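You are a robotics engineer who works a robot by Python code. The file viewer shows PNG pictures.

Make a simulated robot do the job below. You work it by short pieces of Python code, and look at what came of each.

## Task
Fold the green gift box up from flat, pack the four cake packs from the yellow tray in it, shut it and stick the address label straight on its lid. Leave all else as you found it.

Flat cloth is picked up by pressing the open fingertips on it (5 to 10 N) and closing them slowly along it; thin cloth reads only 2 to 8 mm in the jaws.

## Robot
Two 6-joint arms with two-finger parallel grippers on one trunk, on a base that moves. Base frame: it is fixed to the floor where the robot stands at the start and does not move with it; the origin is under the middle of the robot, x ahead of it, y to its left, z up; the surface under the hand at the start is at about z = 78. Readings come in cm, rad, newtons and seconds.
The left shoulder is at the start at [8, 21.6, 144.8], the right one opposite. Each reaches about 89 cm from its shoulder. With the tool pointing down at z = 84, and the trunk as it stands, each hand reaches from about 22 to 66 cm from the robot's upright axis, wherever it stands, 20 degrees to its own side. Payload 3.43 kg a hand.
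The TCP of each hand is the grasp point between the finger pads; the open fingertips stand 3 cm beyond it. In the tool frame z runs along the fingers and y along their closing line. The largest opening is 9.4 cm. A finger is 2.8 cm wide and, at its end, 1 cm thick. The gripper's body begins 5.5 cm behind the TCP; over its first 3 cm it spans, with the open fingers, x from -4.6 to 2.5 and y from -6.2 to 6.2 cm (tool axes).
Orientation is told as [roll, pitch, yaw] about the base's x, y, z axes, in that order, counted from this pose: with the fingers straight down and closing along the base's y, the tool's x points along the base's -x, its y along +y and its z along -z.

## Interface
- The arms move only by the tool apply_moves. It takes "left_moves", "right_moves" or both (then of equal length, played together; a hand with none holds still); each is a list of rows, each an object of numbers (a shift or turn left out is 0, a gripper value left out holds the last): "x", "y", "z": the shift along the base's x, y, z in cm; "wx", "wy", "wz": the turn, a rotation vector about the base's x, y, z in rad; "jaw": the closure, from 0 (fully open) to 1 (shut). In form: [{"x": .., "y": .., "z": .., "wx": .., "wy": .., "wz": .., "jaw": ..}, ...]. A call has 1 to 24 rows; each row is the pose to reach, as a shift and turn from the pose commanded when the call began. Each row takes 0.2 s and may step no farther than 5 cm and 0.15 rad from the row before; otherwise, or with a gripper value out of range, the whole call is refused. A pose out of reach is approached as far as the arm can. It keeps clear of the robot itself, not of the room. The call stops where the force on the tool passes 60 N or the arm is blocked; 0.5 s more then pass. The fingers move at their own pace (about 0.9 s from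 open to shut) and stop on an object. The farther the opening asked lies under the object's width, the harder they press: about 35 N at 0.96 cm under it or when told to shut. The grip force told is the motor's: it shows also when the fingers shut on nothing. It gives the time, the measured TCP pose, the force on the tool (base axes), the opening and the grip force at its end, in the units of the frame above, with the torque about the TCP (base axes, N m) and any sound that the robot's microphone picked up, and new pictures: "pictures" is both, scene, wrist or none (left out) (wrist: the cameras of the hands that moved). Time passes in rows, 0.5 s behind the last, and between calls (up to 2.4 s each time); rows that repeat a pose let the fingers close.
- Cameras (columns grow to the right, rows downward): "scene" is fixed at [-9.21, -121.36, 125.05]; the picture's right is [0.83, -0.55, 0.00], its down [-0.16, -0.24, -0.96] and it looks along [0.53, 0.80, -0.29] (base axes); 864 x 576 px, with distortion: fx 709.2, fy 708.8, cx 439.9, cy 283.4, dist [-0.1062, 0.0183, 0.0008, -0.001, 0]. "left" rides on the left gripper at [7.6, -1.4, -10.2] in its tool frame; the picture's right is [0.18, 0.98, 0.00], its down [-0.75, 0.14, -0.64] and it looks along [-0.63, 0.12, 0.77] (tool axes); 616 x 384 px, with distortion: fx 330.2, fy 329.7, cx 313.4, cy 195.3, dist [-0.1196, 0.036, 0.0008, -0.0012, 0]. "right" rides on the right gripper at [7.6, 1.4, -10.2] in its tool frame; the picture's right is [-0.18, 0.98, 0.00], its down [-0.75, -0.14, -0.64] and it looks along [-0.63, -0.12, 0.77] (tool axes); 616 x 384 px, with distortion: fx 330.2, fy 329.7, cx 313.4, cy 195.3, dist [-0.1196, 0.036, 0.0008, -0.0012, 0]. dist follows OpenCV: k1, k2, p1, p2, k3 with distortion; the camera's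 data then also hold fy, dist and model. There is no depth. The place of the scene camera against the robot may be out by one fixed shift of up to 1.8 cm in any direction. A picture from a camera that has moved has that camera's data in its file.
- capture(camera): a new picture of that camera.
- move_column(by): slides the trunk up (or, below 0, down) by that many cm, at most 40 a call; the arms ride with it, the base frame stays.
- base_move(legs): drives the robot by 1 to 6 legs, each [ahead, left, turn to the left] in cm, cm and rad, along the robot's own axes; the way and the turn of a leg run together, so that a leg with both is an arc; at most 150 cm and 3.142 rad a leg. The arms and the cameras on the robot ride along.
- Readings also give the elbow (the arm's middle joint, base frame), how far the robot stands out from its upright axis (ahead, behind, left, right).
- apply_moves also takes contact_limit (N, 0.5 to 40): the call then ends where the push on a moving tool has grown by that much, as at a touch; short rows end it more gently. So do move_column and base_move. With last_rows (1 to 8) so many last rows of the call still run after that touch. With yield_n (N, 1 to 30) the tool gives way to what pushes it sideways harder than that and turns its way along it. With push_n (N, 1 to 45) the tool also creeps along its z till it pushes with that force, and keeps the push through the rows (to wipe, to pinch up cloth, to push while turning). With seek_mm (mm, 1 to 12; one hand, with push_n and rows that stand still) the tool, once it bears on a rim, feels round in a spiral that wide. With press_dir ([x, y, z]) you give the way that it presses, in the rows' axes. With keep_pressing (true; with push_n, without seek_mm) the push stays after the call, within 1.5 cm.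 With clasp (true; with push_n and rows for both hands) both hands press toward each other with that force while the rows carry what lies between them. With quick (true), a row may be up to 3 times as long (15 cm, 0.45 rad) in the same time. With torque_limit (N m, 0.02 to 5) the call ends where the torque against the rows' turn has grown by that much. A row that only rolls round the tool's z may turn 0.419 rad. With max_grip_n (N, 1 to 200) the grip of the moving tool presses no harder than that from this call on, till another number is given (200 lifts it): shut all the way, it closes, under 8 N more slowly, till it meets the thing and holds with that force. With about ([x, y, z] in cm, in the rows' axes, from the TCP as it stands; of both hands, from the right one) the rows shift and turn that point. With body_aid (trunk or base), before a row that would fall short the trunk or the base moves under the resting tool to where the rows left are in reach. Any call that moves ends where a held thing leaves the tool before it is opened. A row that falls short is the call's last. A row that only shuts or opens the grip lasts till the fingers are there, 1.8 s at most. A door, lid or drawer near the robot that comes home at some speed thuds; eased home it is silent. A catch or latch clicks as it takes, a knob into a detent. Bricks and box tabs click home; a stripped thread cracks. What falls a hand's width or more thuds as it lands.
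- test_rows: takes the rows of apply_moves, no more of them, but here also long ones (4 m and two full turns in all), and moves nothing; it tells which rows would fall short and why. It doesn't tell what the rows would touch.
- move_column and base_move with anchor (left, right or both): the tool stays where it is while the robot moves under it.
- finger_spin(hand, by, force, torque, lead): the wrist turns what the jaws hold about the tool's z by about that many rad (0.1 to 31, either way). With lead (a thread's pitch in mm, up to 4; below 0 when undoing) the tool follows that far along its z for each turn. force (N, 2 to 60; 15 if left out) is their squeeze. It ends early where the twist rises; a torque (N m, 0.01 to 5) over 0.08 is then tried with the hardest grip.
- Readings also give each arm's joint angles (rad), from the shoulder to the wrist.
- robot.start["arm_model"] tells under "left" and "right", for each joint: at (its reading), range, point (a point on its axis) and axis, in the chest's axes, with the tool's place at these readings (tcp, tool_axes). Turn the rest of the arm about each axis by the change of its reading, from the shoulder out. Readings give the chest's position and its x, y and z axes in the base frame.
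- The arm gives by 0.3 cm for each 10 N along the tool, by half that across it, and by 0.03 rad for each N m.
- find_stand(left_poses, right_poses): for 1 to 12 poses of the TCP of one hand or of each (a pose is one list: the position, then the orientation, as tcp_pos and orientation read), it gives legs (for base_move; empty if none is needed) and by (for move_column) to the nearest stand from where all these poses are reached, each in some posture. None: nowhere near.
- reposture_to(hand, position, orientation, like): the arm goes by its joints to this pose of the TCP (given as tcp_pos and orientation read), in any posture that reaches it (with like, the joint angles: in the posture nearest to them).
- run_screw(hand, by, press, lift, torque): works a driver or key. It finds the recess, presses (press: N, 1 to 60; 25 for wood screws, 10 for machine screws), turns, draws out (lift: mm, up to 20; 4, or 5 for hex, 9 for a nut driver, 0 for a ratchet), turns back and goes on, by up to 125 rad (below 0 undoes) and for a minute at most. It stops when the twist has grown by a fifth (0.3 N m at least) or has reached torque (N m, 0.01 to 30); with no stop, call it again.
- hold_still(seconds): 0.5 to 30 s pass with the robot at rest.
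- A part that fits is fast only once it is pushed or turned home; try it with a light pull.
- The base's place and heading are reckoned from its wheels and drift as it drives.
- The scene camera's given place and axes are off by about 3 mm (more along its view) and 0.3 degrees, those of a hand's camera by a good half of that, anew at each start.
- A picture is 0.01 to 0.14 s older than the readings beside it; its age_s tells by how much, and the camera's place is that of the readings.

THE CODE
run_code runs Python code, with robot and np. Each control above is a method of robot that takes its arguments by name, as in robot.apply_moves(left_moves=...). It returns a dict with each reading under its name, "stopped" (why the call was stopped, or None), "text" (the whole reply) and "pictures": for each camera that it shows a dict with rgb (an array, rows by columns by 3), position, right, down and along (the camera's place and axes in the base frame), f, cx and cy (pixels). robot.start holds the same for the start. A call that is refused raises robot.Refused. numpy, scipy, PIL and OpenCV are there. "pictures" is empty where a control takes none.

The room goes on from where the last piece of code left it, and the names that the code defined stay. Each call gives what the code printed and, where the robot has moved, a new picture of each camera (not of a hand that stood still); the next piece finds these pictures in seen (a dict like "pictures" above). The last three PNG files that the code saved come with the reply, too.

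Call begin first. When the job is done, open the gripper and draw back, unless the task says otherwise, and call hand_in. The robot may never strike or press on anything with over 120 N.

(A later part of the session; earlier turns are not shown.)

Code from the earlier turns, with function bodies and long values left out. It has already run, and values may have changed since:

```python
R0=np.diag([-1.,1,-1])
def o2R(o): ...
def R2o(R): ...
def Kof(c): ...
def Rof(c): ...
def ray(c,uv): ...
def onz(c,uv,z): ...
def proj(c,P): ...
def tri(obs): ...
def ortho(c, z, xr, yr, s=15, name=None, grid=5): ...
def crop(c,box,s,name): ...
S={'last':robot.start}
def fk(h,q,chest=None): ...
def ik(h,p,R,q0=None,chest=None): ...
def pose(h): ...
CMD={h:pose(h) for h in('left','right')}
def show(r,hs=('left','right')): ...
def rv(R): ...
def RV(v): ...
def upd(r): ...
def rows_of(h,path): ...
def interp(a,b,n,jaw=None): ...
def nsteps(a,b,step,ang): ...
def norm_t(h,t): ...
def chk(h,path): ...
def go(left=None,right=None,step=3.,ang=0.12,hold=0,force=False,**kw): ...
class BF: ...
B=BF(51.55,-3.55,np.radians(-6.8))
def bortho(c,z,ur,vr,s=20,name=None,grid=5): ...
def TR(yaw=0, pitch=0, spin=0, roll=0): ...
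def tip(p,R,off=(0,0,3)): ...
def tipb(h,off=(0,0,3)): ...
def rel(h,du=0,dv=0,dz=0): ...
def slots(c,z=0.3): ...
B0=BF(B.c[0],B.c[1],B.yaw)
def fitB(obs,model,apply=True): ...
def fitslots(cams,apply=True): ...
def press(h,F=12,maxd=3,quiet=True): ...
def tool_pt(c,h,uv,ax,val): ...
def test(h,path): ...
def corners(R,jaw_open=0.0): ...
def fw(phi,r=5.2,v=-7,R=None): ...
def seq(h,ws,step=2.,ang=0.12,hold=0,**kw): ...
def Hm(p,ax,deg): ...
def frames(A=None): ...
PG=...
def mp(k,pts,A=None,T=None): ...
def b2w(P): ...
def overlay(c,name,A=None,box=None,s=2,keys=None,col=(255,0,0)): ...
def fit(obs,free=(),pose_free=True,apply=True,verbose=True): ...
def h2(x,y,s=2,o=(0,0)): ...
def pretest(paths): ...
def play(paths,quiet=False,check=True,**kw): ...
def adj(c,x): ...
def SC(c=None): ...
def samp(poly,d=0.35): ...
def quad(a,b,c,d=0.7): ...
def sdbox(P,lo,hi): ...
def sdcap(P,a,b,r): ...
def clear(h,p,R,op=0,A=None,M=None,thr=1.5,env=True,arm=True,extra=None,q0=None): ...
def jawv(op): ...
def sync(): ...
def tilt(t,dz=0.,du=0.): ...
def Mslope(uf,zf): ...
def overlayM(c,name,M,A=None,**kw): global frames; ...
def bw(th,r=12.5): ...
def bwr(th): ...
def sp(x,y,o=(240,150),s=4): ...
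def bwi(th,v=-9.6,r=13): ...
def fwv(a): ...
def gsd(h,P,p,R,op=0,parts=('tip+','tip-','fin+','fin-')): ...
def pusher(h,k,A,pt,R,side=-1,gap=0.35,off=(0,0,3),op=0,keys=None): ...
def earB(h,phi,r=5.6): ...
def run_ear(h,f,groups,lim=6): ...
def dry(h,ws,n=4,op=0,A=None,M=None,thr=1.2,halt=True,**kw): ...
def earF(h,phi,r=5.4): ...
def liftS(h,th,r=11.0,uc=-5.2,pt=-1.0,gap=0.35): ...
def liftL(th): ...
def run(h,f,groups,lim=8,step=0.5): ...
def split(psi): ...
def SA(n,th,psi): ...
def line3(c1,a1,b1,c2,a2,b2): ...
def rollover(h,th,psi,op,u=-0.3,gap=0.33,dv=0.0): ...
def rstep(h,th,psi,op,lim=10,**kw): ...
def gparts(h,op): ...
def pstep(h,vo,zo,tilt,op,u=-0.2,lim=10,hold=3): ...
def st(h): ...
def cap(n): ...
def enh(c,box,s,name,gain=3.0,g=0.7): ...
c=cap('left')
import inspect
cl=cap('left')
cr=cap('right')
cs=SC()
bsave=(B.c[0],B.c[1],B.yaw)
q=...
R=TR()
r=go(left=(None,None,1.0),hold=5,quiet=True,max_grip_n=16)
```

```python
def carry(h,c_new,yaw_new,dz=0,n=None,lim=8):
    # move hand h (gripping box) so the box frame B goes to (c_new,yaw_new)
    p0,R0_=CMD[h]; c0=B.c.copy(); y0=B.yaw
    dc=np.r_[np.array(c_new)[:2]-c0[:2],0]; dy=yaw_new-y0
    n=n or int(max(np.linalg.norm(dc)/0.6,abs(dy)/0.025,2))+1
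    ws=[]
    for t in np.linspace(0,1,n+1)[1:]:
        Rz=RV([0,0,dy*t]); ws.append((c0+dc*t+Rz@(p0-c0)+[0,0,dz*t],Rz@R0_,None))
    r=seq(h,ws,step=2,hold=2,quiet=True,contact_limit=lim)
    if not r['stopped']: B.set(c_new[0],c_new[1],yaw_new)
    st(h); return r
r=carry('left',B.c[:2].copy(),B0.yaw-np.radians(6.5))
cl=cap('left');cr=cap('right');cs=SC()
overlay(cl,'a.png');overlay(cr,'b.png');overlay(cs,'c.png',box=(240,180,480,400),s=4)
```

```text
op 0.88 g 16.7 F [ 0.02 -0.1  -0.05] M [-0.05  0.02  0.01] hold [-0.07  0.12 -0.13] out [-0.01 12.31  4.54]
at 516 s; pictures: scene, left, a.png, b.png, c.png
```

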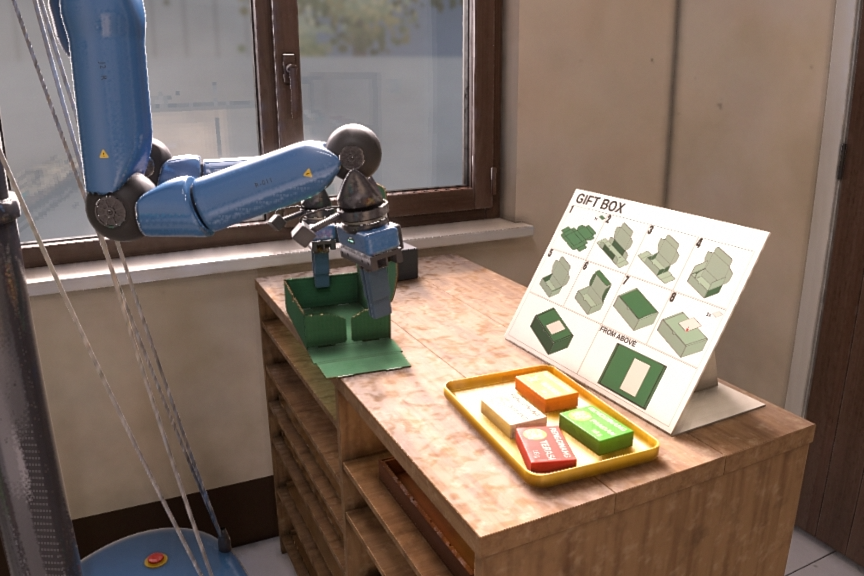

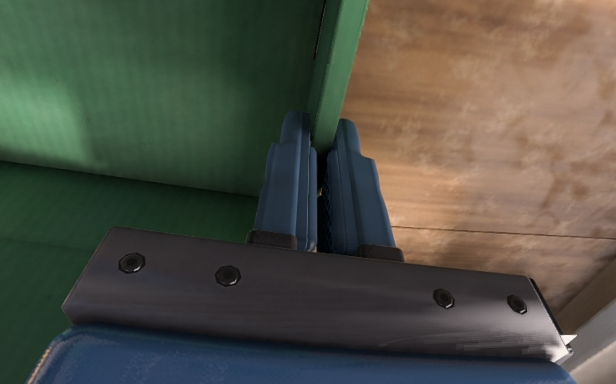

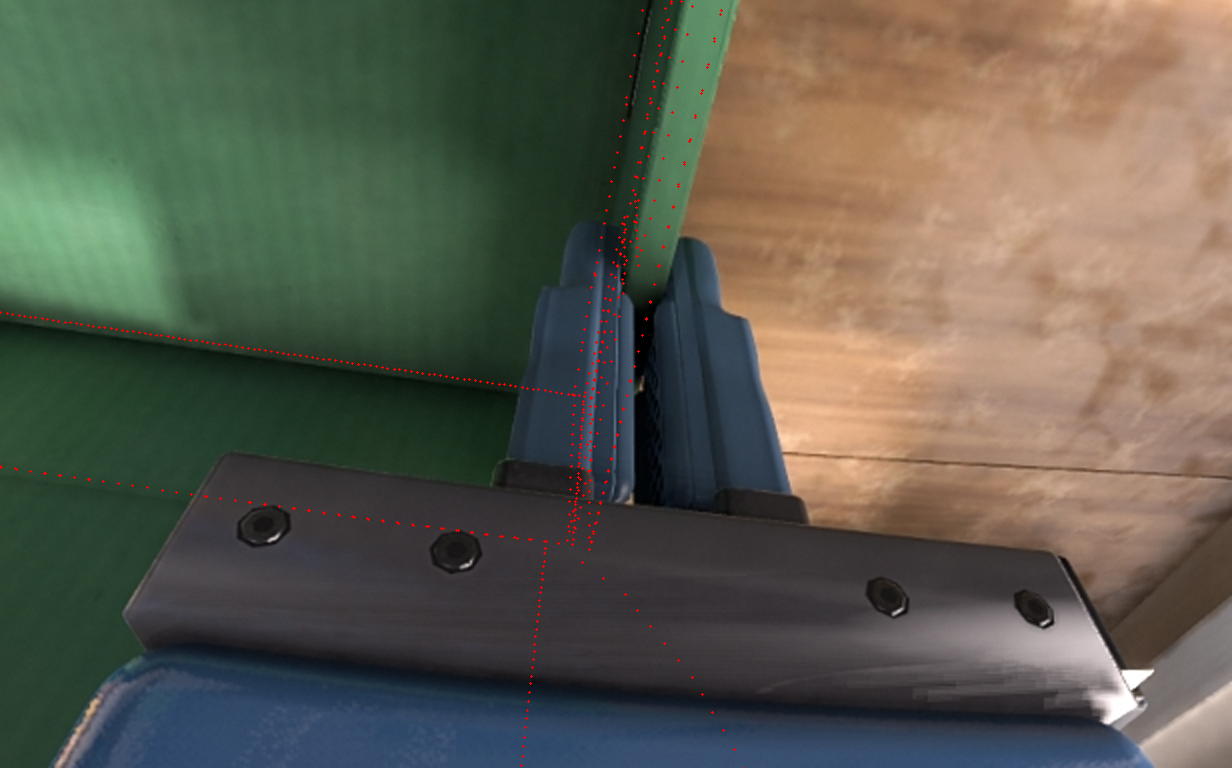

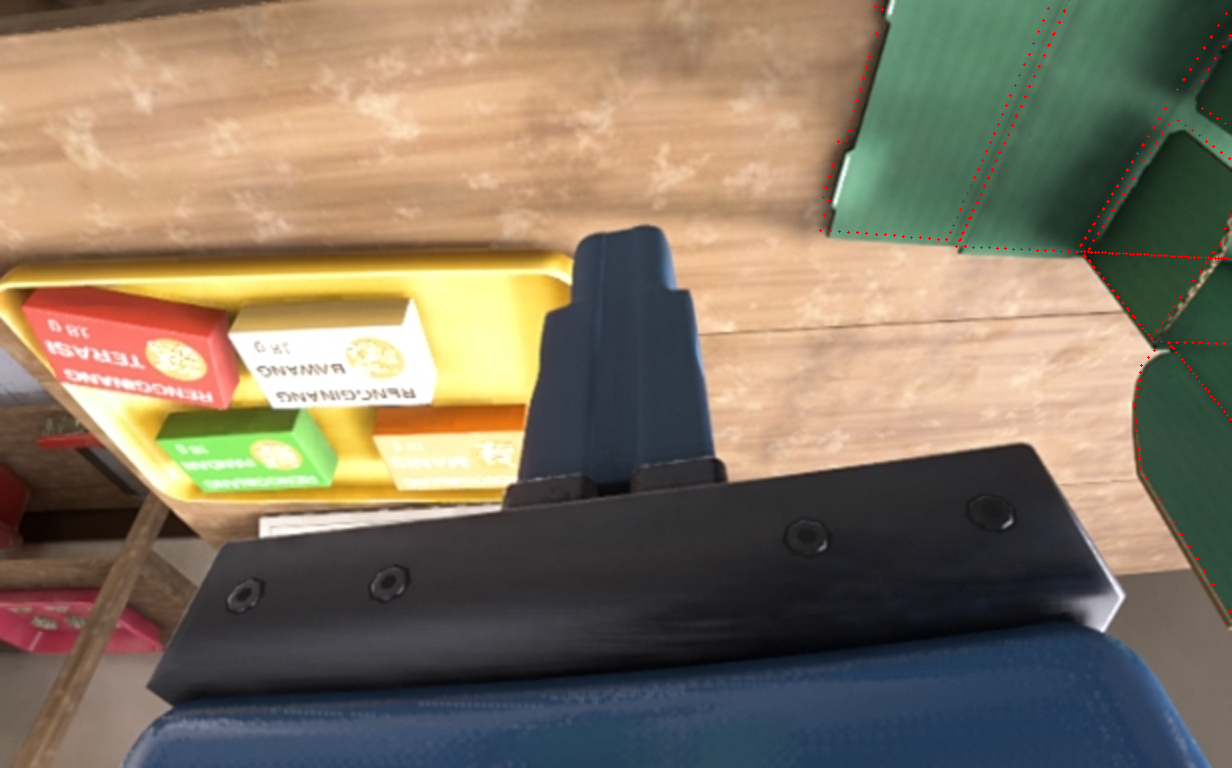

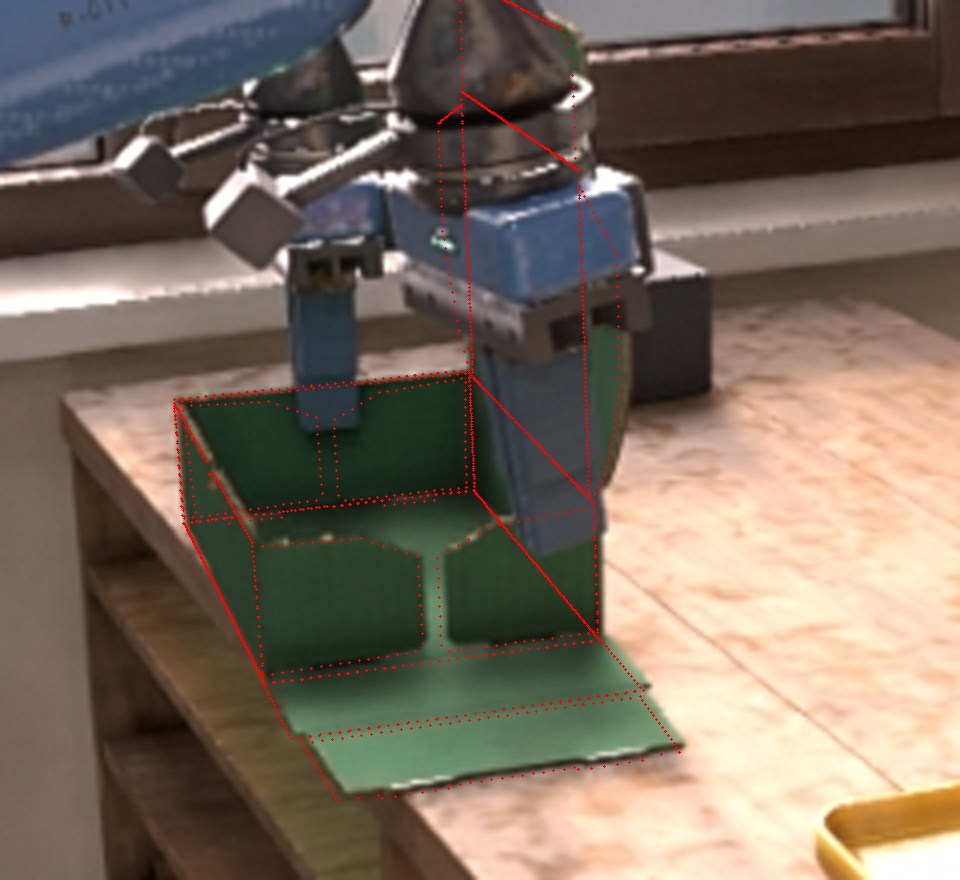

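```python
for k in ['iR','oR','sR','lid','dL','dR','tuck','F','eFR']: print(k,np.round(PG[k],2).tolist())
obs=[(cr,'iR',PG['iR'][np.argmax([p[0]-p[1] for p in PG['iR']])],h2(829,238)),(cr,'bot',(7.65,-11.85),h2(1085,256)),
     (cs,'iR',PG['iR'][np.argmax([-p[0]-p[1] for p in PG['iR']])],h2(345,793,4,(240,180))),(cs,'iR',PG['iR'][np.argmax([p[0]-p[1] for p in PG['iR']])],h2(683,743,4,(240,180))),
     (cs,'oL',(-7.65,18.4),h2(176,400,4,(240,180))),(cs,'oL',(7.65,18.4),h2(472,372,4,(240,180)))]
print([o[2] for o in obs])
fit(obs,apply=False)
r=go(left=(None,None,jawv(3.4)),hold=4,quiet=True)
seq('left',[(rel('left',dz=5.5),)],quiet=True,hold=1)
```

```text
iR [[-7.35, -19.05], [-7.1, -25.4], [-5.5, -25.4], [-5.4, -25.7], [-2.7, -25.7], [-2.6, -25.4], [2.6, -25.4], [2.7, -25.7], [5.4, -25.7], [5.5, -25.4], [7.1, -25.4], [7.35, -19.05]]
oR [[-7.7, -11.85], [-7.7, -18.4], [7.7, -18.4], [7.7, -11.85]]
sR [[-7.35, -18.4], [-7.35, -19.05], [7.35, -19.05], [7.35, -18.4]]
lid [[14.15, -10.85], [29.2, -10.85], [29.2, 10.85], [14.15, 10.85]]
dL [[14.4, 10.85], [14.7, 11.9], [15.6, 13.1], [17.8, 14.8], [20.8, 16.35], [26.6, 16.35], [28.5, 10.85]]
dR [[14.4, -10.85], [14.7, -11.9], [15.6, -13.1], [17.8, -14.8], [20.8, -16.35], [26.6, -16.35], [28.5, -10.85]]
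tuck [[29.2, -10.35], [33.3, -10.35], [34.6, -9.8], [35.1, -8.6], [35.1, 8.6], [34.6, 9.8], [33.3, 10.35], [29.2, 10.35]]
F [[-7.65, -11.6], [-14.15, -11.6], [-14.15, -1.0], [-13.15, 0.0], [-14.15, 1.0], [-14.15, 11.6], [-7.65, 11.6]]
eFR [[-7.95, -11.6], [-7.95, -18.5], [-8.3, -18.85], [-12.4, -18.85], [-13.6, -16.4], [-13.95, -11.6]]
[(7.1, -25.4), (7.65, -11.85), (-7.1, -25.4), (7.1, -25.4), (-7.65, 18.4), (7.65, 18.4)]
dpose [0.37 0.47] 0.31 {} res [0.7 0.8 0.5 0.6 1.  1.6] B0 [-6.41  0.42] -6.19
at 519 s; pictures: scene, left
```

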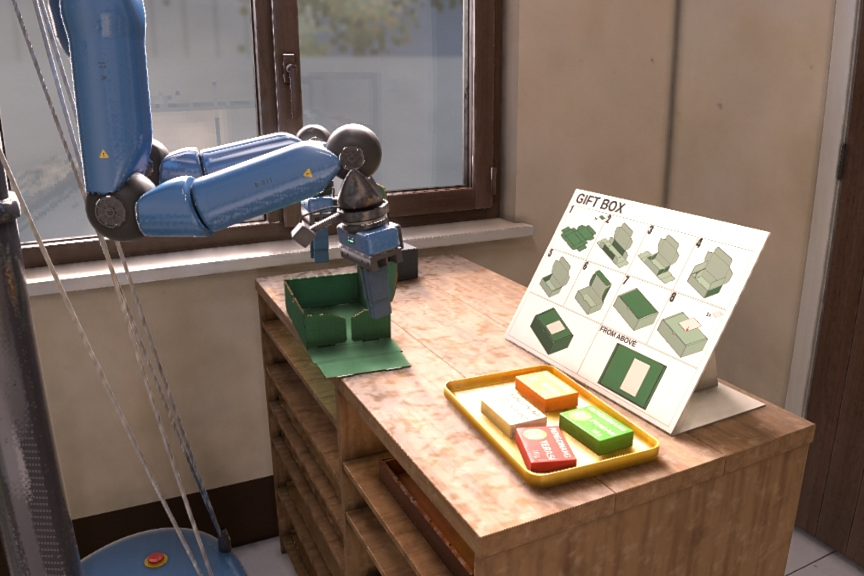

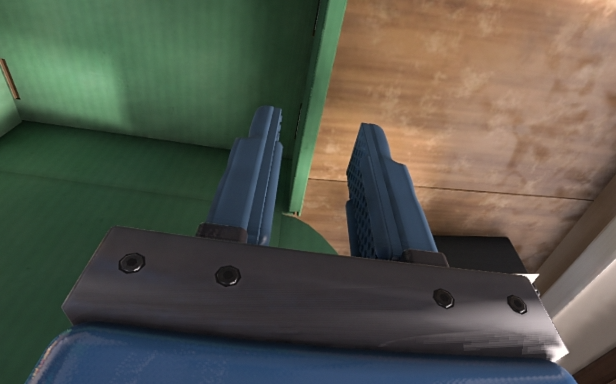

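```python
fit(obs)
R=TR(spin=-np.pi/2)
ws=[(tip(B.w(-1.5,5,10),TR()),TR(),jawv(8.6)),(tip(B.w(-1.5,2.8,9.5),R),R,jawv(8.6)),(tip(B.w(0,2.8,8),R),R,jawv(8.6))]
dry('left',ws,n=5,op=8.6)
seq('left',ws,quiet=True,hold=2,contact_limit=5); st('left')
cl=cap('left');overlay(cl,'a.png')
print([np.round(s,2) for s in slots(cl,0.15)])
```

```text
dpose [0.37 0.47] 0.31 {} res [0.7 0.8 0.5 0.6 1.  1.6] B0 [-6.41  0.42] -6.19
op 8.63 g 0.0 F [0.22 0.53 0.12] M [0.01 0.02 0.01] hold [-0.38  0.05 -0.13] out [4.27 2.91 8.06] 
[array([ -3.96, -11.28]), array([  4.18, -11.35])]
at 525 s; pictures: scene, left, a.png
```

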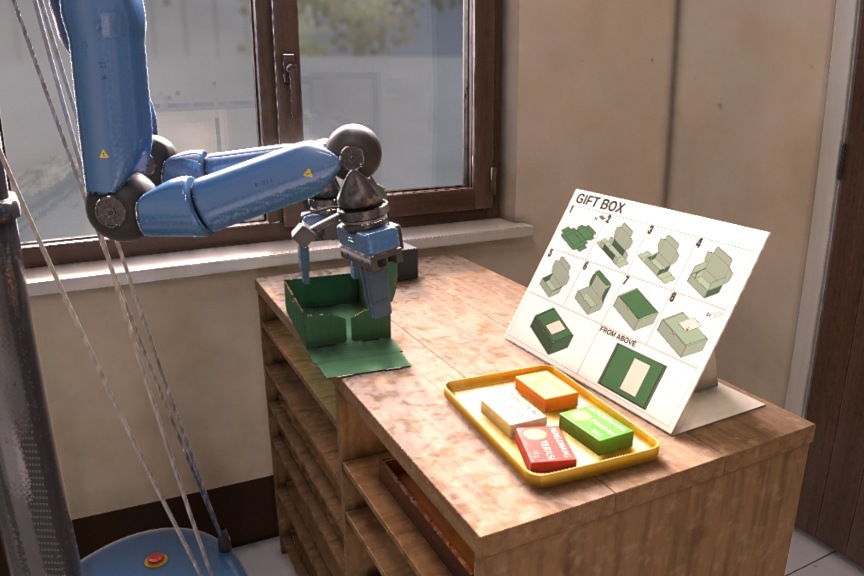

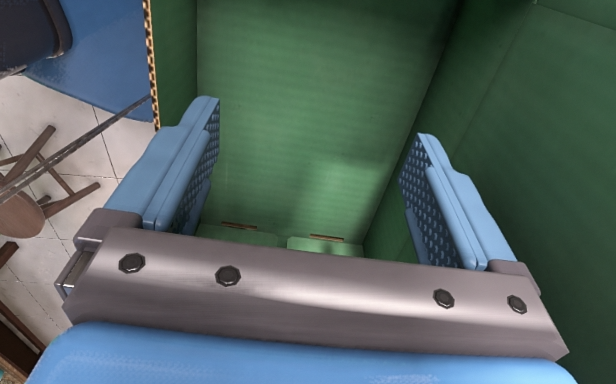

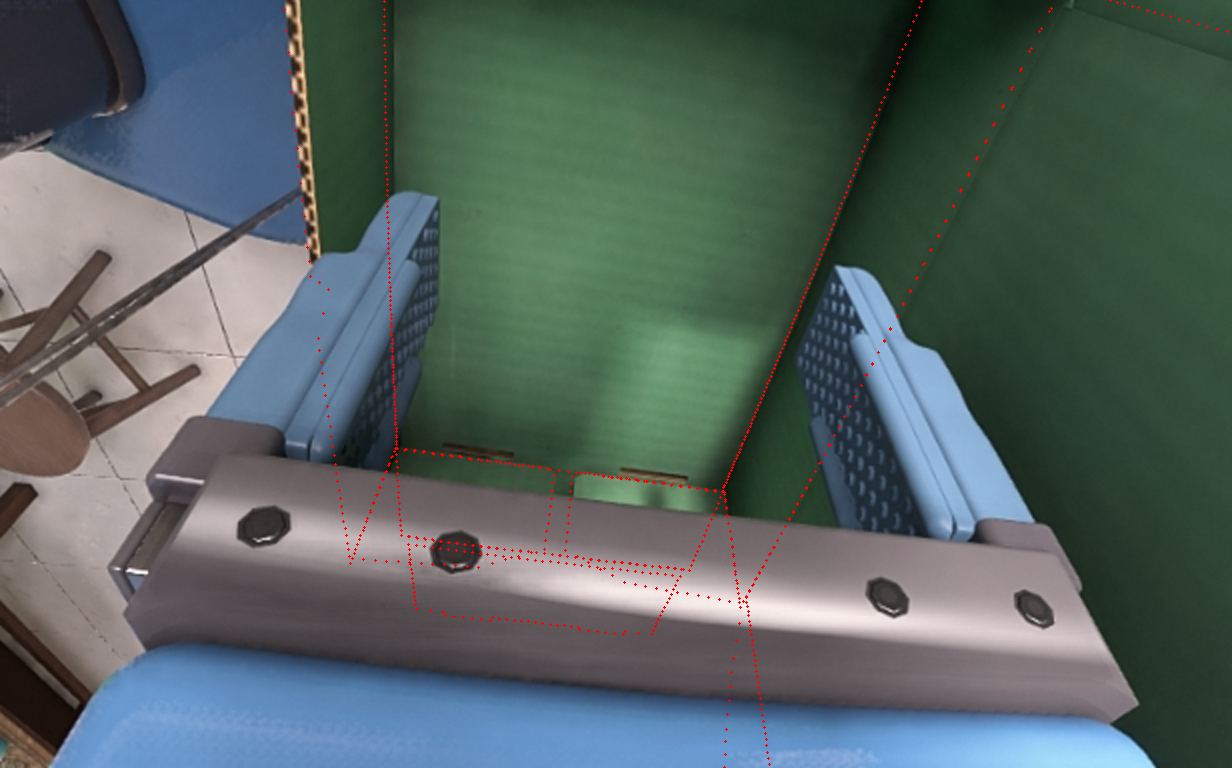

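```python
B.set(*B.w(0.1,-0.07,0)[:2],B.yaw)
R=TR(spin=-np.pi/2)
seq('left',[(tip(B.w(0,2.8,1.2),R),R,jawv(8.6))],step=1.0,quiet=True,hold=1,contact_limit=4); st('left')
press('left',26)
ue=lambda v: (lambda a,b:(-13.4-a[0])/(b[0]-a[0]))(B0.b(B.w(0,v,0)),B0.b(B.w(1,v,0)))
print('edge',ue(-22.85),ue(-11.85),ue(0))
fR=lambda th: liftS('right',th,uc=np.interp(th,[0,90],[-5.7,-5.9]),pt=-0.72)
p,R=fR(-6)
ws=[(p+B.R@[-5,-2,14],R),(p+B.R@[-5,0,0],R),(p,R)]
dry('right',ws,n=5,halt=False)
path=[(w[0],w[1],None) for w in ws]+[(*fR(t),None) for t in (0,15,30,45,60,75,82,89)]
test('right',path)
for th in (-6,0,10,20,45,70,89):
    p,R=fR(th); print(th,B.b(p+R@[0,0,3]).round(1),clear('right',p,R,0,{'oR':max(th,0)},thr=1.3))
```

```text
op 8.63 g 0.1 F [-0.48  0.3   0.8 ] M [-0.02 -0.03 -0.01] hold [-0.38 -1.01  0.2 ] out [4.39 2.87 1.27] 
touch left [0.09 2.86 0.22]
F [-1.6, 4.1, 21.4]
edge -4.645997928496454 -5.8385729667518556 -7.123301530690724
    [ -6.75 -22.54  -4.4 ] {'iR': (1.11, 'fin+')}
right hand would fall short: row 1, 2, 3, 4, 5, 6, 7, 8 (row 1: the arm would meet the robot's body; short by 13.6 cm and 0.489 rad; another posture of the arm reaches the last pose; with body_aid the robot looks for a place from which the rows are in reach)
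-6 [ -6.8 -22.5  -4.4] {'iR': (1.11, 'fin+')}
0 [ -6.8 -22.8  -3.2] {'iR': (0.36, 'fin+')}
10 [ -6.8 -23.2  -1.3] {'iR': (0.36, 'fin+'), 'table': (1.0, 'tip+')}
20 [ -6.8 -23.3   0.7] {'iR': (0.36, 'fin+')}
45 [ -6.9 -21.9   5.3] {'iR': (0.36, 'fin+')}
70 [ -6.9 -18.7   9. ] {'iR': (0.36, 'fin+')}
89 [ -7.  -15.4  10.7] {'iR': (0.36, 'fin+')}
at 531 s; pictures: scene, left
```

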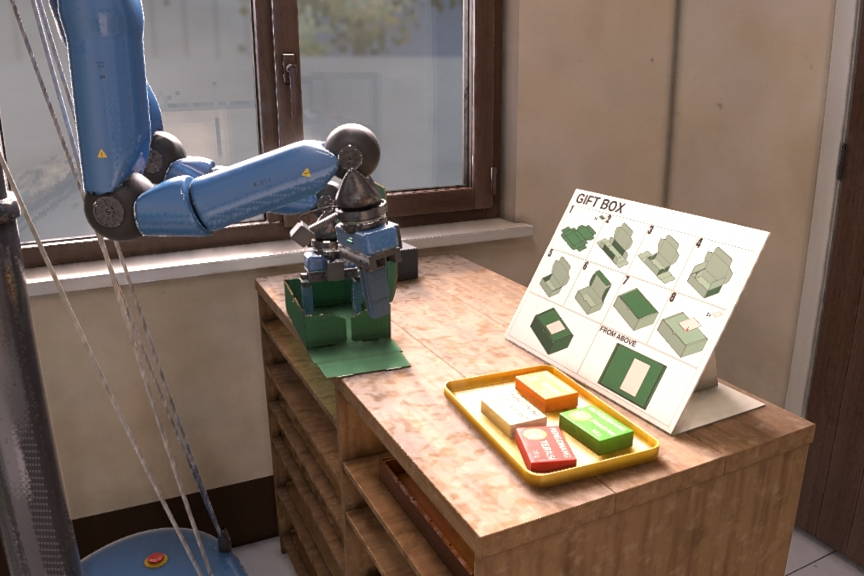

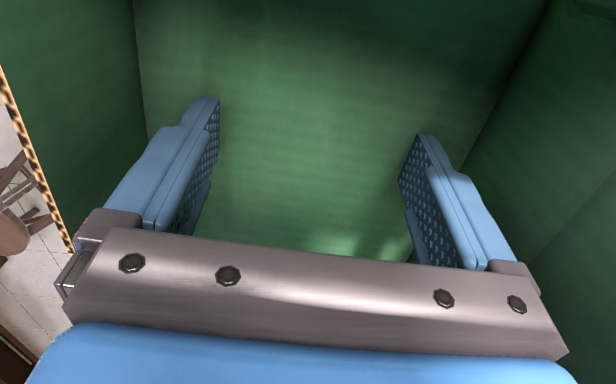

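```python
p,R=fR(-6)
for pt in (-0.72,-0.6):
    fR=lambda th: liftS('right',th,uc=np.interp(th,[0,90],[-5.7,-5.9]),pt=pt)
    p,R=fR(-6)
    ws=[(p+B.R@[1,-8,12],R),(p+B.R@[0,-8,0],R),(p,R)]
    dry('right',ws,n=5,halt=False)
    path=[(w[0],w[1],None) for w in ws]+[(*fR(t),None) for t in (0,15,30,45,60,75,82,89)]
    test('right',path)
    print(chk('right',path)[1].round(2))
```

```text
[ -6.75 -24.14  -4.4 ] {'iR': (1.16, 'fin+')}
    [ -6.75 -22.54  -4.4 ] {'iR': (1.11, 'fin+')}
right hand would fall short: row 1, 2, 3, 4, 5, 6, 7, 8, 9 (row 1: the arm would meet the robot's body; short by 7.6 cm and 0.454 rad; another posture of the arm reaches the last pose; with body_aid the robot looks for a place from which the rows are in reach)
[[ 0.54 -0.64  0.    2.01  0.31 -0.7  -0.48]
 [ 0.56 -0.51  0.    1.53  0.6  -0.4  -0.82]
 [-0.19 -0.5   0.    1.53 -0.67 -0.44  0.95]
 [-0.16 -0.52  0.    1.58 -0.61 -0.45  0.86]
 [-0.4  -0.53  0.    1.68 -0.8  -0.79  1.02]
 [-0.6  -0.49  0.    1.73 -0.87 -1.12  1.03]
 [-0.76 -0.42  0.    1.72 -0.92 -1.4   0.97]
 [-0.87 -0.32  0.    1.66 -0.99 -1.63  0.87]
 [-0.95 -0.21  0.    1.53 -1.07 -1.81  0.77]
 [-0.98 -0.15  0.    1.45 -1.11 -1.87  0.73]
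 [-1.01 -0.08  0.    1.35 -1.14 -1.92  0.69]]
    [ -6.86 -27.28  -4.84] {'iR': (1.17, 'fin+')}
    [ -6.86 -25.68  -4.84] {'iR': (1.08, 'fin+')}
    [ -6.86 -24.08  -4.84] {'iR': (1.03, 'fin+')}
    [ -6.86 -22.48  -4.84] {'iR': (0.98, 'fin+')}
right hand would fall short: row 1, 2, 3, 4, 5, 6, 7, 8 (row 1: the arm would meet the robot's body; short by 7.1 cm and 0.332 rad; another posture of the arm reaches the last pose; with body_aid the robot looks for a place from which the rows are in reach)
[[ 0.48 -0.6   0.    2.04  0.19 -0.87 -0.34]
 [ 0.5  -0.49  0.    1.57  0.31 -0.53 -0.5 ]
 [-0.13 -0.48  0.    1.57 -0.38 -0.55  0.62]
 [-0.1  -0.5   0.    1.62 -0.34 -0.57  0.56]
 [-0.32 -0.5   0.    1.71 -0.61 -0.86  0.81]
 [-0.53 -0.46  0.    1.75 -0.74 -1.17  0.88]
 [-0.69 -0.39  0.    1.74 -0.83 -1.46  0.87]
 [-0.81 -0.28  0.    1.66 -0.92 -1.69  0.81]
 [-0.9  -0.17  0.    1.52 -1.01 -1.86  0.74]
 [-0.93 -0.1   0.    1.43 -1.05 -1.93  0.7 ]
 [-0.95 -0.04  0.    1.33 -1.09 -1.98  0.68]]
at 531 s; pictures: scene
```

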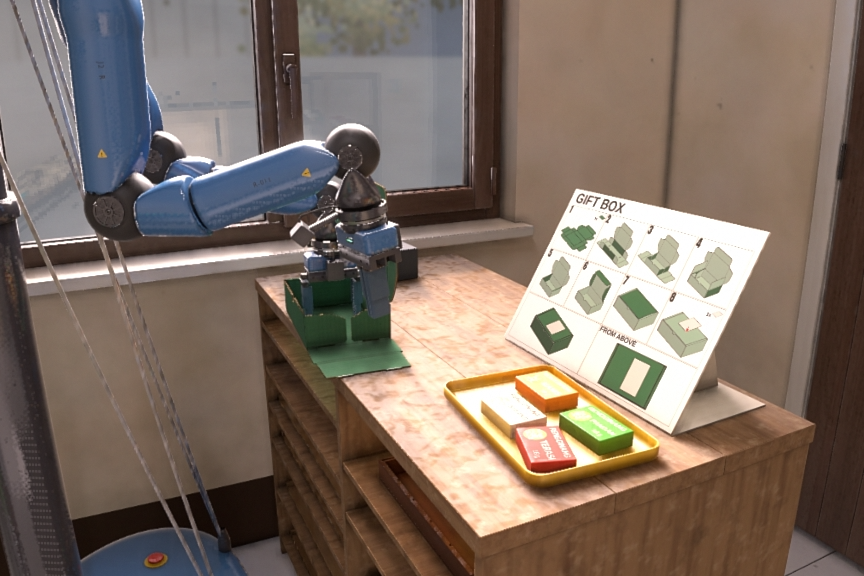

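```python
fR=lambda th: liftS('right',th,uc=np.interp(th,[0,90],[-5.7,-5.9]),pt=-0.72)
p,R=fR(-6)
ws=[(p+B.R@[-4.5,-1,12],R),(p+B.R@[-4.5,0,0],R),(p,R)]
path=[(w[0],w[1],None) for w in ws]+[(*fR(t),None) for t in (0,15,30,45,60)]
for d in [(5,0),(7,0),(9,0),(5,3),(7,3),(9,3)]:
    pp=[(w[0]+[d[0],d[1],0],w[1],None) for w in path]
    print(d,end=' ');test('right',pp); print(chk('right',pp)[1][:3].round(2).tolist())
print(S['last']['chest position'],S['last']['stands out'] if 'stands out' in S['last'] else '')
```

```text
(5, 0) right hand would fall short: row 1, 2, 3, 4, 5 (row 1: the arm would meet the robot's body; short by 11.0 cm and 0.419 rad; another posture of the arm reaches the last pose; with body_aid the robot looks for a place from which the rows are in reach)
[[-0.18, -0.65, 0.0, 2.02, -0.4, -0.73, 0.62], [-0.26, -0.48, 0.0, 1.52, -0.72, -0.49, 1.04], [-0.13, -0.39, 0.0, 1.47, -0.55, -0.45, 0.78]]
(7, 0) every row is in reach
[[-0.16, -0.59, 0.0, 1.99, -0.37, -0.75, 0.57], [-0.22, -0.44, 0.0, 1.5, -0.66, -0.48, 0.96], [-0.11, -0.34, 0.0, 1.44, -0.52, -0.46, 0.73]]
(9, 0) every row is in reach
[[-0.14, -0.54, 0.0, 1.97, -0.34, -0.77, 0.53], [-0.2, -0.39, 0.0, 1.47, -0.62, -0.49, 0.89], [-0.1, -0.29, 0.0, 1.4, -0.49, -0.47, 0.7]]
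(5, 3) every row is in reach
[[-0.43, -0.62, 0.0, 2.01, -0.56, -0.86, 0.91], [-0.49, -0.46, 0.0, 1.51, -0.82, -0.63, 1.29], [-0.31, -0.37, 0.0, 1.46, -0.69, -0.55, 1.04]]
(7, 3) every row is in reach
[[-0.37, -0.57, 0.0, 1.99, -0.51, -0.85, 0.82], [-0.42, -0.42, 0.0, 1.49, -0.77, -0.61, 1.2], [-0.28, -0.33, 0.0, 1.43, -0.66, -0.55, 0.98]]
(9, 3) every row is in reach
[[-0.32, -0.52, 0.0, 1.96, -0.47, -0.85, 0.76], [-0.37, -0.37, 0.0, 1.46, -0.73, -0.59, 1.12], [-0.25, -0.28, 0.0, 1.39, -0.62, -0.54, 0.92]]
[-0.18, 0.07, 144.45] [52.2, 33.2, 31.1, 42.1]
at 531 s; pictures: scene
```

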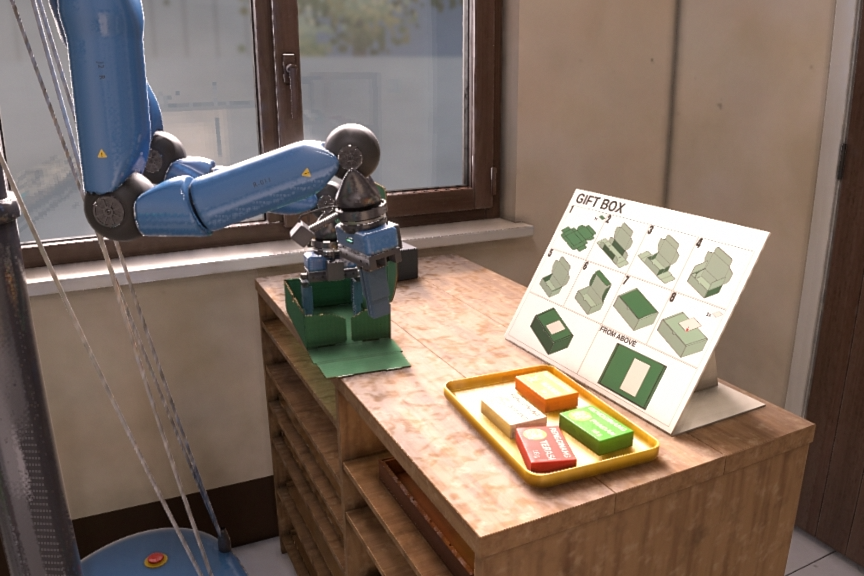

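```python
seq('left',[(rel('left',dz=1.5),)],step=0.5,quiet=True,hold=1); sync()
R=TR(spin=-np.pi/2)
seq('left',[(tip(B.w(-1,2.8,9),R),R)],step=1.5,quiet=True,hold=1,contact_limit=5); st('left')
R=RV([0,0,2.45])@R0
pp=np.array([28,-52,97.])
go(right=(pp,RV([0,0,0.3])@R0),quiet=True)
go(right=(pp,R),quiet=True,hold=2,ang=0.14)
c=cap('right'); crop(c,(0,0,616,384),2,'a.png')
ortho(c,0,(-120,40),(-100,80),s=5,name='b.png',grid=20)
```

```text
op 8.63 g 0.0 F [ 0.31 -0.44 -0.6 ] M [-0.04  0.02  0.  ] hold [0.4 0.5 0.4] out [3.59 2.63 8.95] 
Traceback (most recent call last):
  File "code105", line 7, in <module>
    go(right=(pp,R),quiet=True,hold=2,ang=0.14)
    ~~^^^^^^^^^^^^^^^^^^^^^^^^^^^^^^^^^^^^^^^^^
  File "code4", line 56, in go
    if e>0.3 and not force: raise RuntimeError('unreachable %s %.2f %s'%(h,e,qs[-1]))
                            ^^^^^^^^^^^^^^^^^^^^^^^^^^^^^^^^^^^^^^^^^^^^^^^^^^^^^^^^^
RuntimeError: unreachable right 7.63 [ 0.86  0.04  0.    1.93 -0.06 -1.96 -3.  ]
at 538 s; pictures: scene, right, left
```

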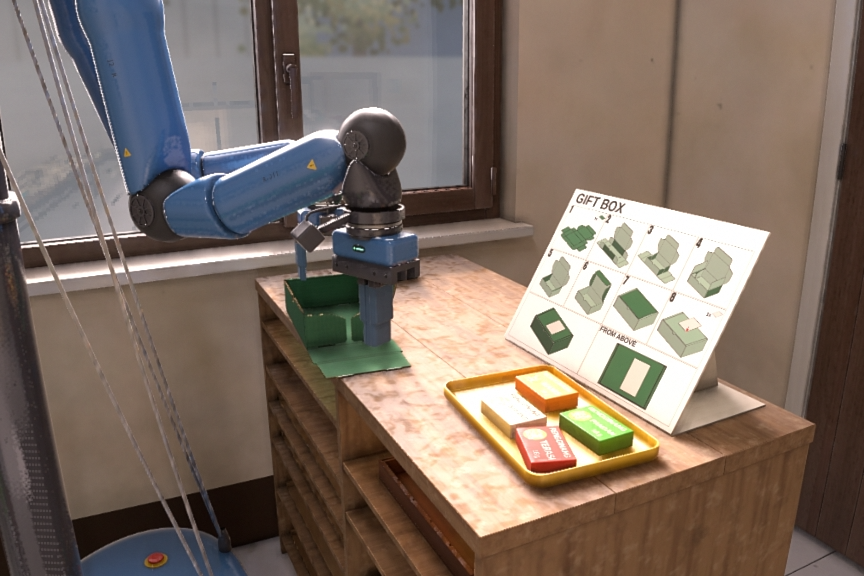

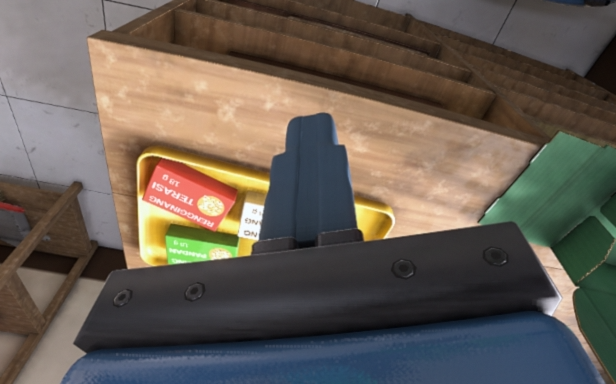

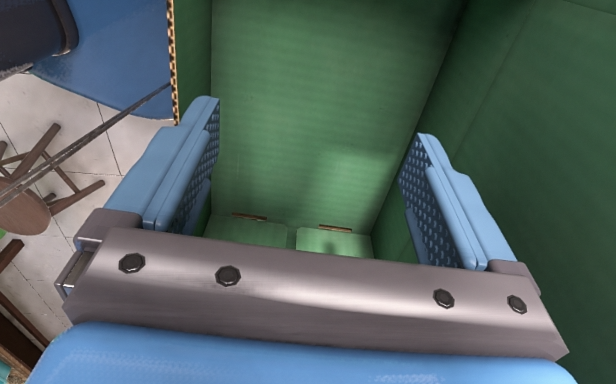

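```python
R=RV([0,0,1.95])@R0
go(right=(pp,R),quiet=True,hold=2,ang=0.14)
c=cap('right'); crop(c,(0,0,616,384),2,'a.png')
ortho(c,0,(-120,40),(-100,80),s=5,name='b.png',grid=20)
```

```text
at 541 s; pictures: scene, right, a.png, b.png
```

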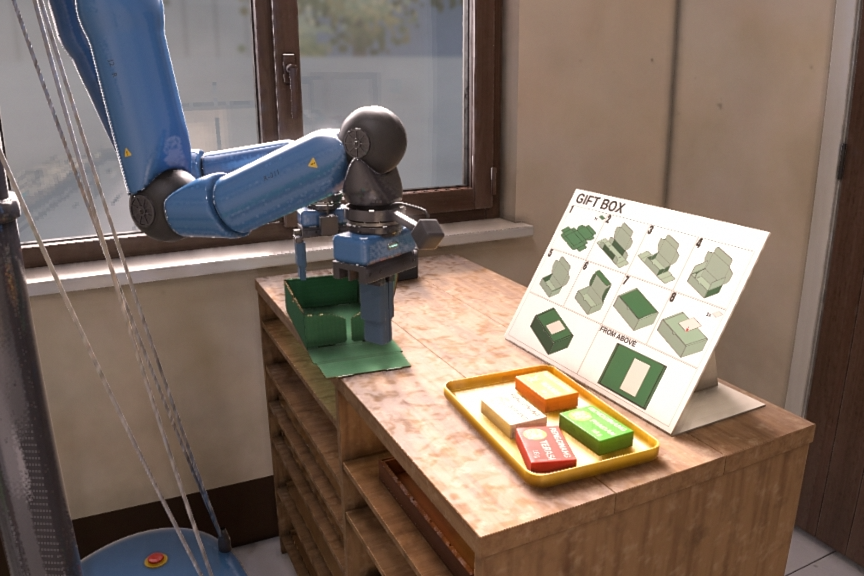

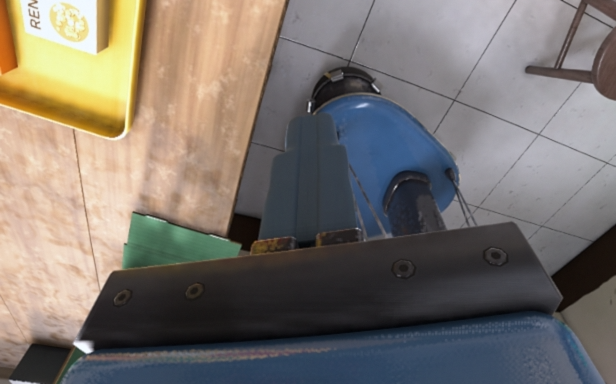

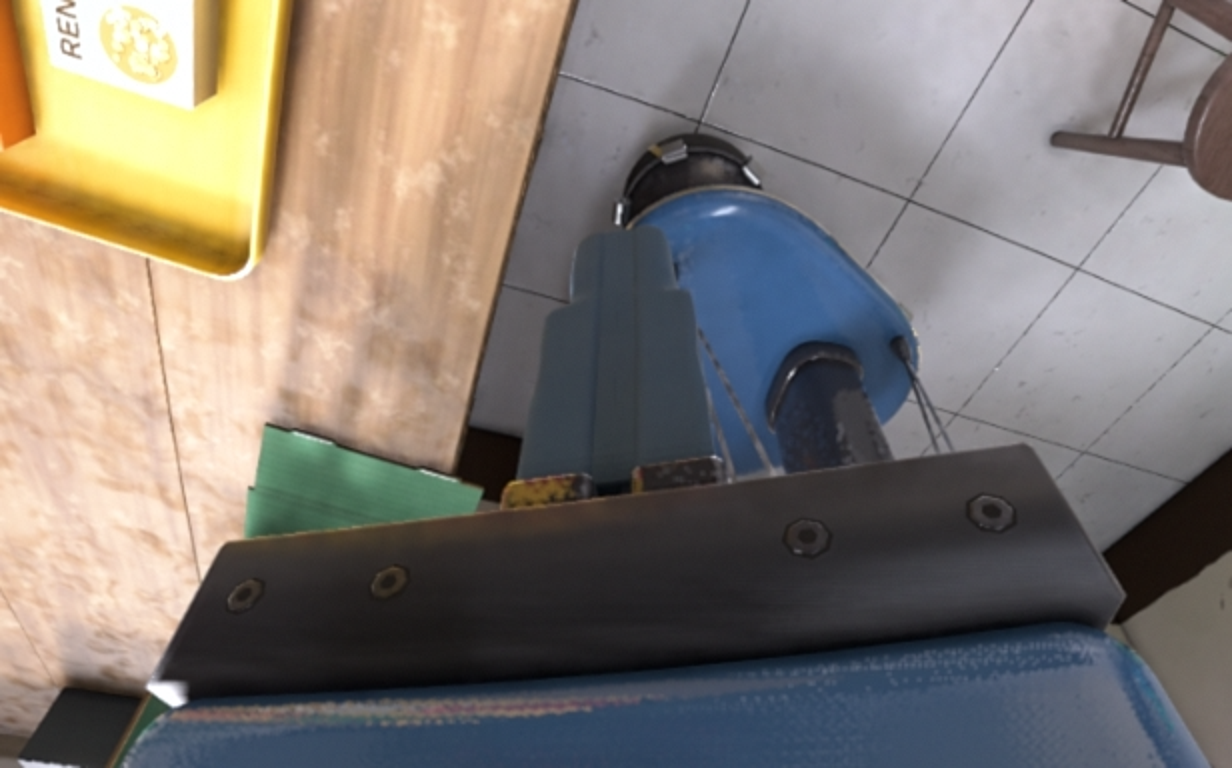

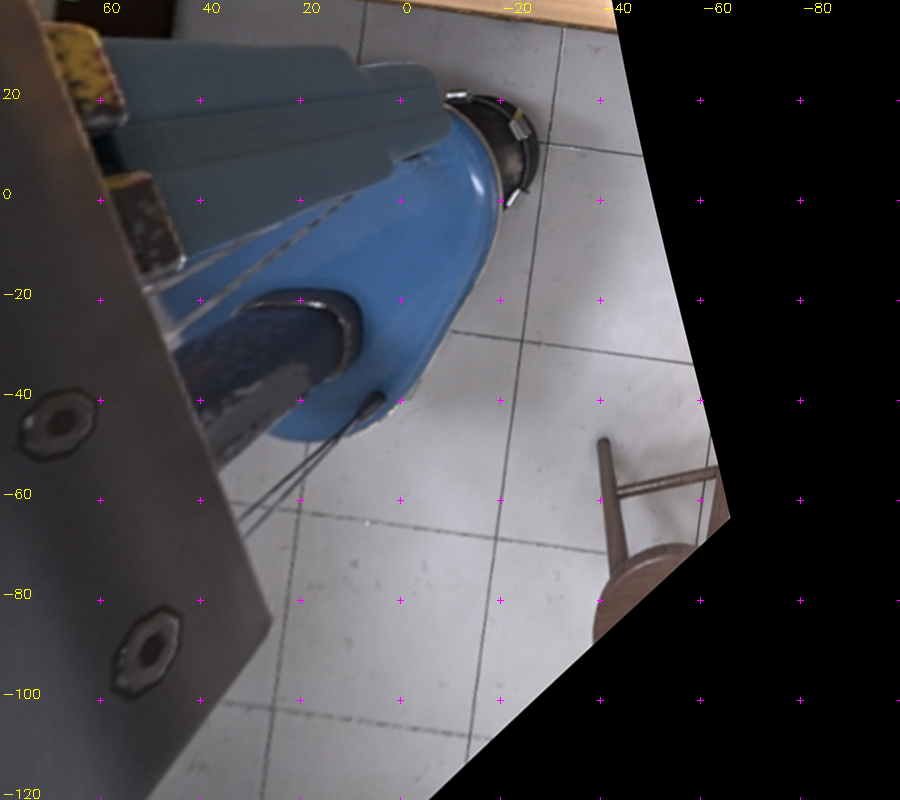

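```python
go(right=(np.array([32,-40,95.]),TR(pitch=-0.2)),quiet=True,ang=0.14)
r=upd(robot.base_move(legs=[[-7,-2,0]])); sync(); print(r['text'])
R=TR(spin=-np.pi/2)
seq('left',[(tip(B.w(0,2.8,8.5),R),R)],step=1.5,quiet=True,hold=3,contact_limit=5); st('left')
cl=cap('left');overlay(cl,'a.png')
print([np.round(s,2) for s in slots(cl,0.15)])
```

```text
time_s: 545.8
left_tcp_pos: [37.94, -1.65, 90.33]
left_orientation: [0.001, 0.001, -1.797]
left_contact_force: [-0.6, -0.1, -1.6]
left_moment: [0.01, -0.01, 0.0]
left_opening: 8.63
left_grip_force: 0.0
left_joint angles: [-0.517, 0.204, 0.0, 1.51, 0.002, -1.714, -1.281]
left_elbow: [10.34, 14.1, 109.55]
right_tcp_pos: [24.75, -41.91, 94.86]
right_orientation: [-0.001, -0.2, -0.223]
right_contact_force: [0.0, -0.2, -0.3]
right_moment: [0.0, -0.03, 0.0]
right_opening: 0.01
right_grip_force: 27.4
right_joint angles: [0.716, -0.23, 0.0, 2.126, 0.093, -1.719, -0.469]
right_elbow: [-2.66, -20.36, 108.37]
trunk travel left (down, up): [-77.6, 6.4]
robot x, y, heading: [-6.67, -1.9, 0.003]
stands out: [51.1, 38.1, 32.4, 45.0]
chest position: [-7.48, -2.16, 144.46]
chest axes: [[1.0, 0.0008, 0.0029], [-0.0008, 1.0, 0.001], [-0.0029, -0.001, 1.0]]
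op 8.63 g 0.0 F [-0.16  0.14  0.03] M [ 0.02 -0.01  0.  ] hold [-0.04 -0.23  0.26] out [4.56 2.89 8.2 ] 
[array([ -4.22, -11.37]), array([  3.94, -11.47])]
at 550 s; pictures: scene, right, left, a.png
```

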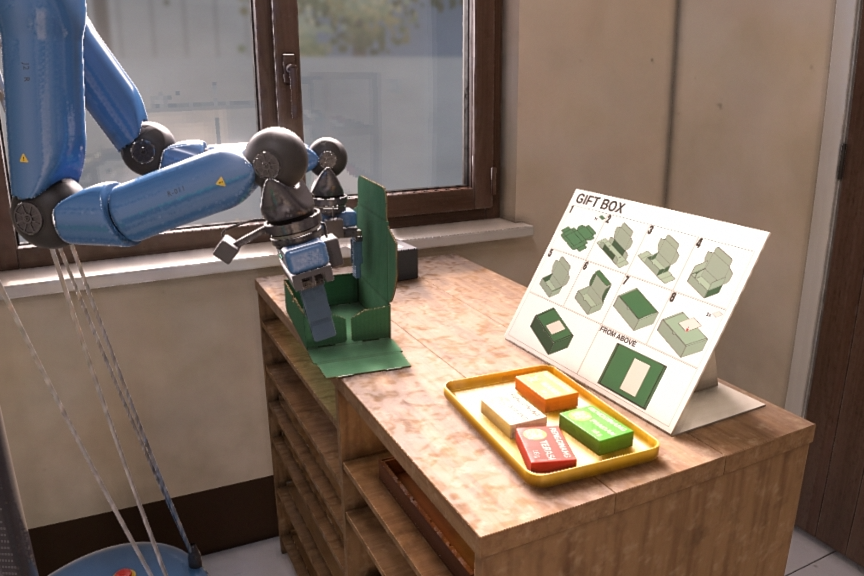

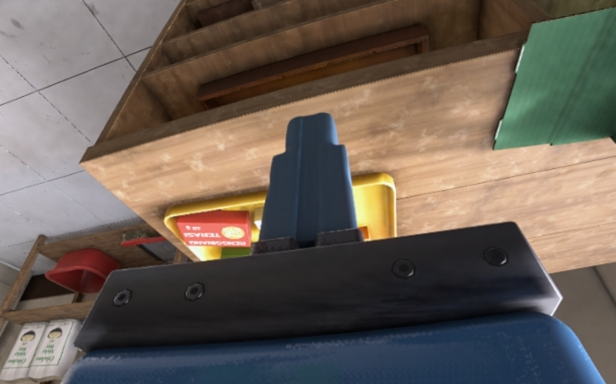

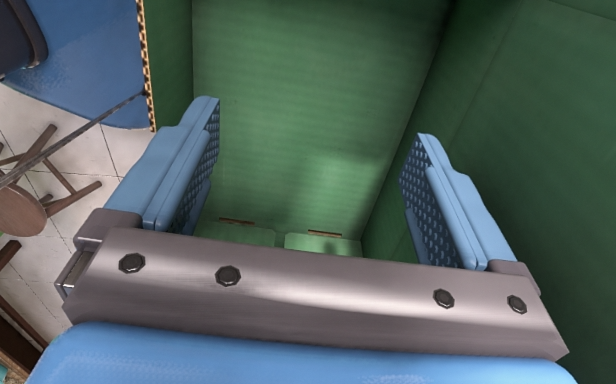

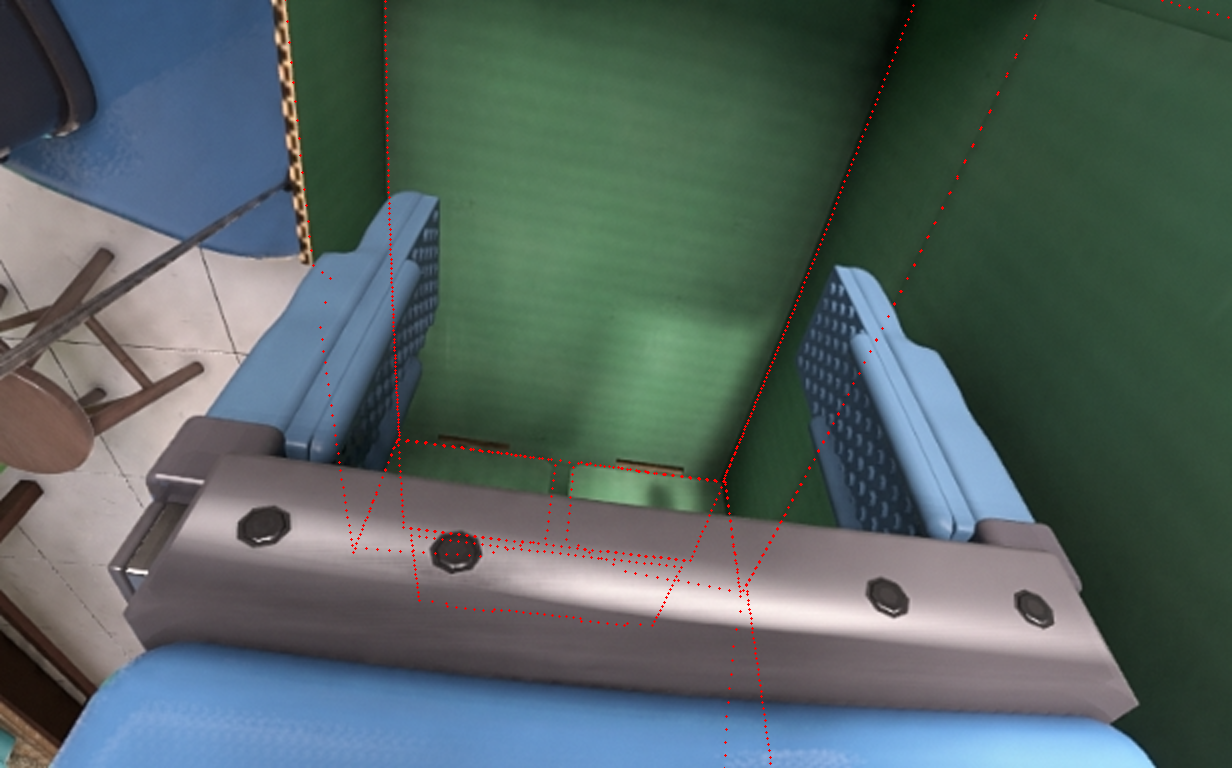

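```python
B.set(*B.w(-0.08,-0.15,0)[:2],B.yaw-np.radians(0.3))
sync()
R=TR(spin=-np.pi/2)
seq('left',[(tip(B.w(0,2.8,1.2),R),R,jawv(8.6))],step=1.0,quiet=True,hold=1,contact_limit=4); st('left')
press('left',26)
fR=lambda th: liftS('right',th,uc=np.interp(th,[0,90],[-5.7,-5.9]),pt=-0.72)
p,R=fR(-6)
ws=[(p+B.R@[-4.5,-1,12],R),(p+B.R@[-4.5,0,0],R),(p,R)]
dry('right',ws,n=5,halt=False)
path=[(w[0],w[1],None) for w in ws]+[(*fR(t),None) for t in (0,15,30,45,60,75,82,89)]
test('right',path)
print(chk('right',path)[1].round(2))
```

```text
op 8.63 g 0.1 F [ 0.01 -0.92 -0.4 ] M [-0.02  0.01  0.  ] hold [ 1.02  0.04 -0.3 ] out [4.32 2.84 1.26] 
touch left [-0.    2.79  0.24]
F [-3.7, 2.2, 19.5]
    [ -6.75 -22.54  -4.4 ] {'iR': (1.11, 'fin+')}
right hand would fall short: row 1, 2, 3, 4, 5, 6, 7, 8, 9, 10, 11 (row 1: the arm would meet the robot's body; short by 19.9 cm and 0.506 rad; another posture of the arm reaches the last pose; with body_aid the robot looks for a place from which the rows are in reach)
[[-0.29 -0.59  0.    1.99 -0.47 -0.81  0.75]
 [-0.35 -0.43  0.    1.49 -0.75 -0.56  1.13]
 [-0.22 -0.34  0.    1.43 -0.62 -0.51  0.9 ]
 [-0.2  -0.36  0.    1.49 -0.57 -0.54  0.84]
 [-0.35 -0.35  0.    1.58 -0.74 -0.81  0.91]
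 [-0.49 -0.32  0.    1.62 -0.84 -1.08  0.9 ]
 [-0.62 -0.25  0.    1.6  -0.93 -1.33  0.85]
 [-0.73 -0.16  0.    1.52 -1.02 -1.53  0.78]
 [-0.81 -0.05  0.    1.37 -1.12 -1.69  0.7 ]
 [-0.84  0.01  0.    1.28 -1.16 -1.75  0.68]
 [-0.86  0.08  0.    1.17 -1.2  -1.8   0.66]]
at 556 s; pictures: scene, left
```

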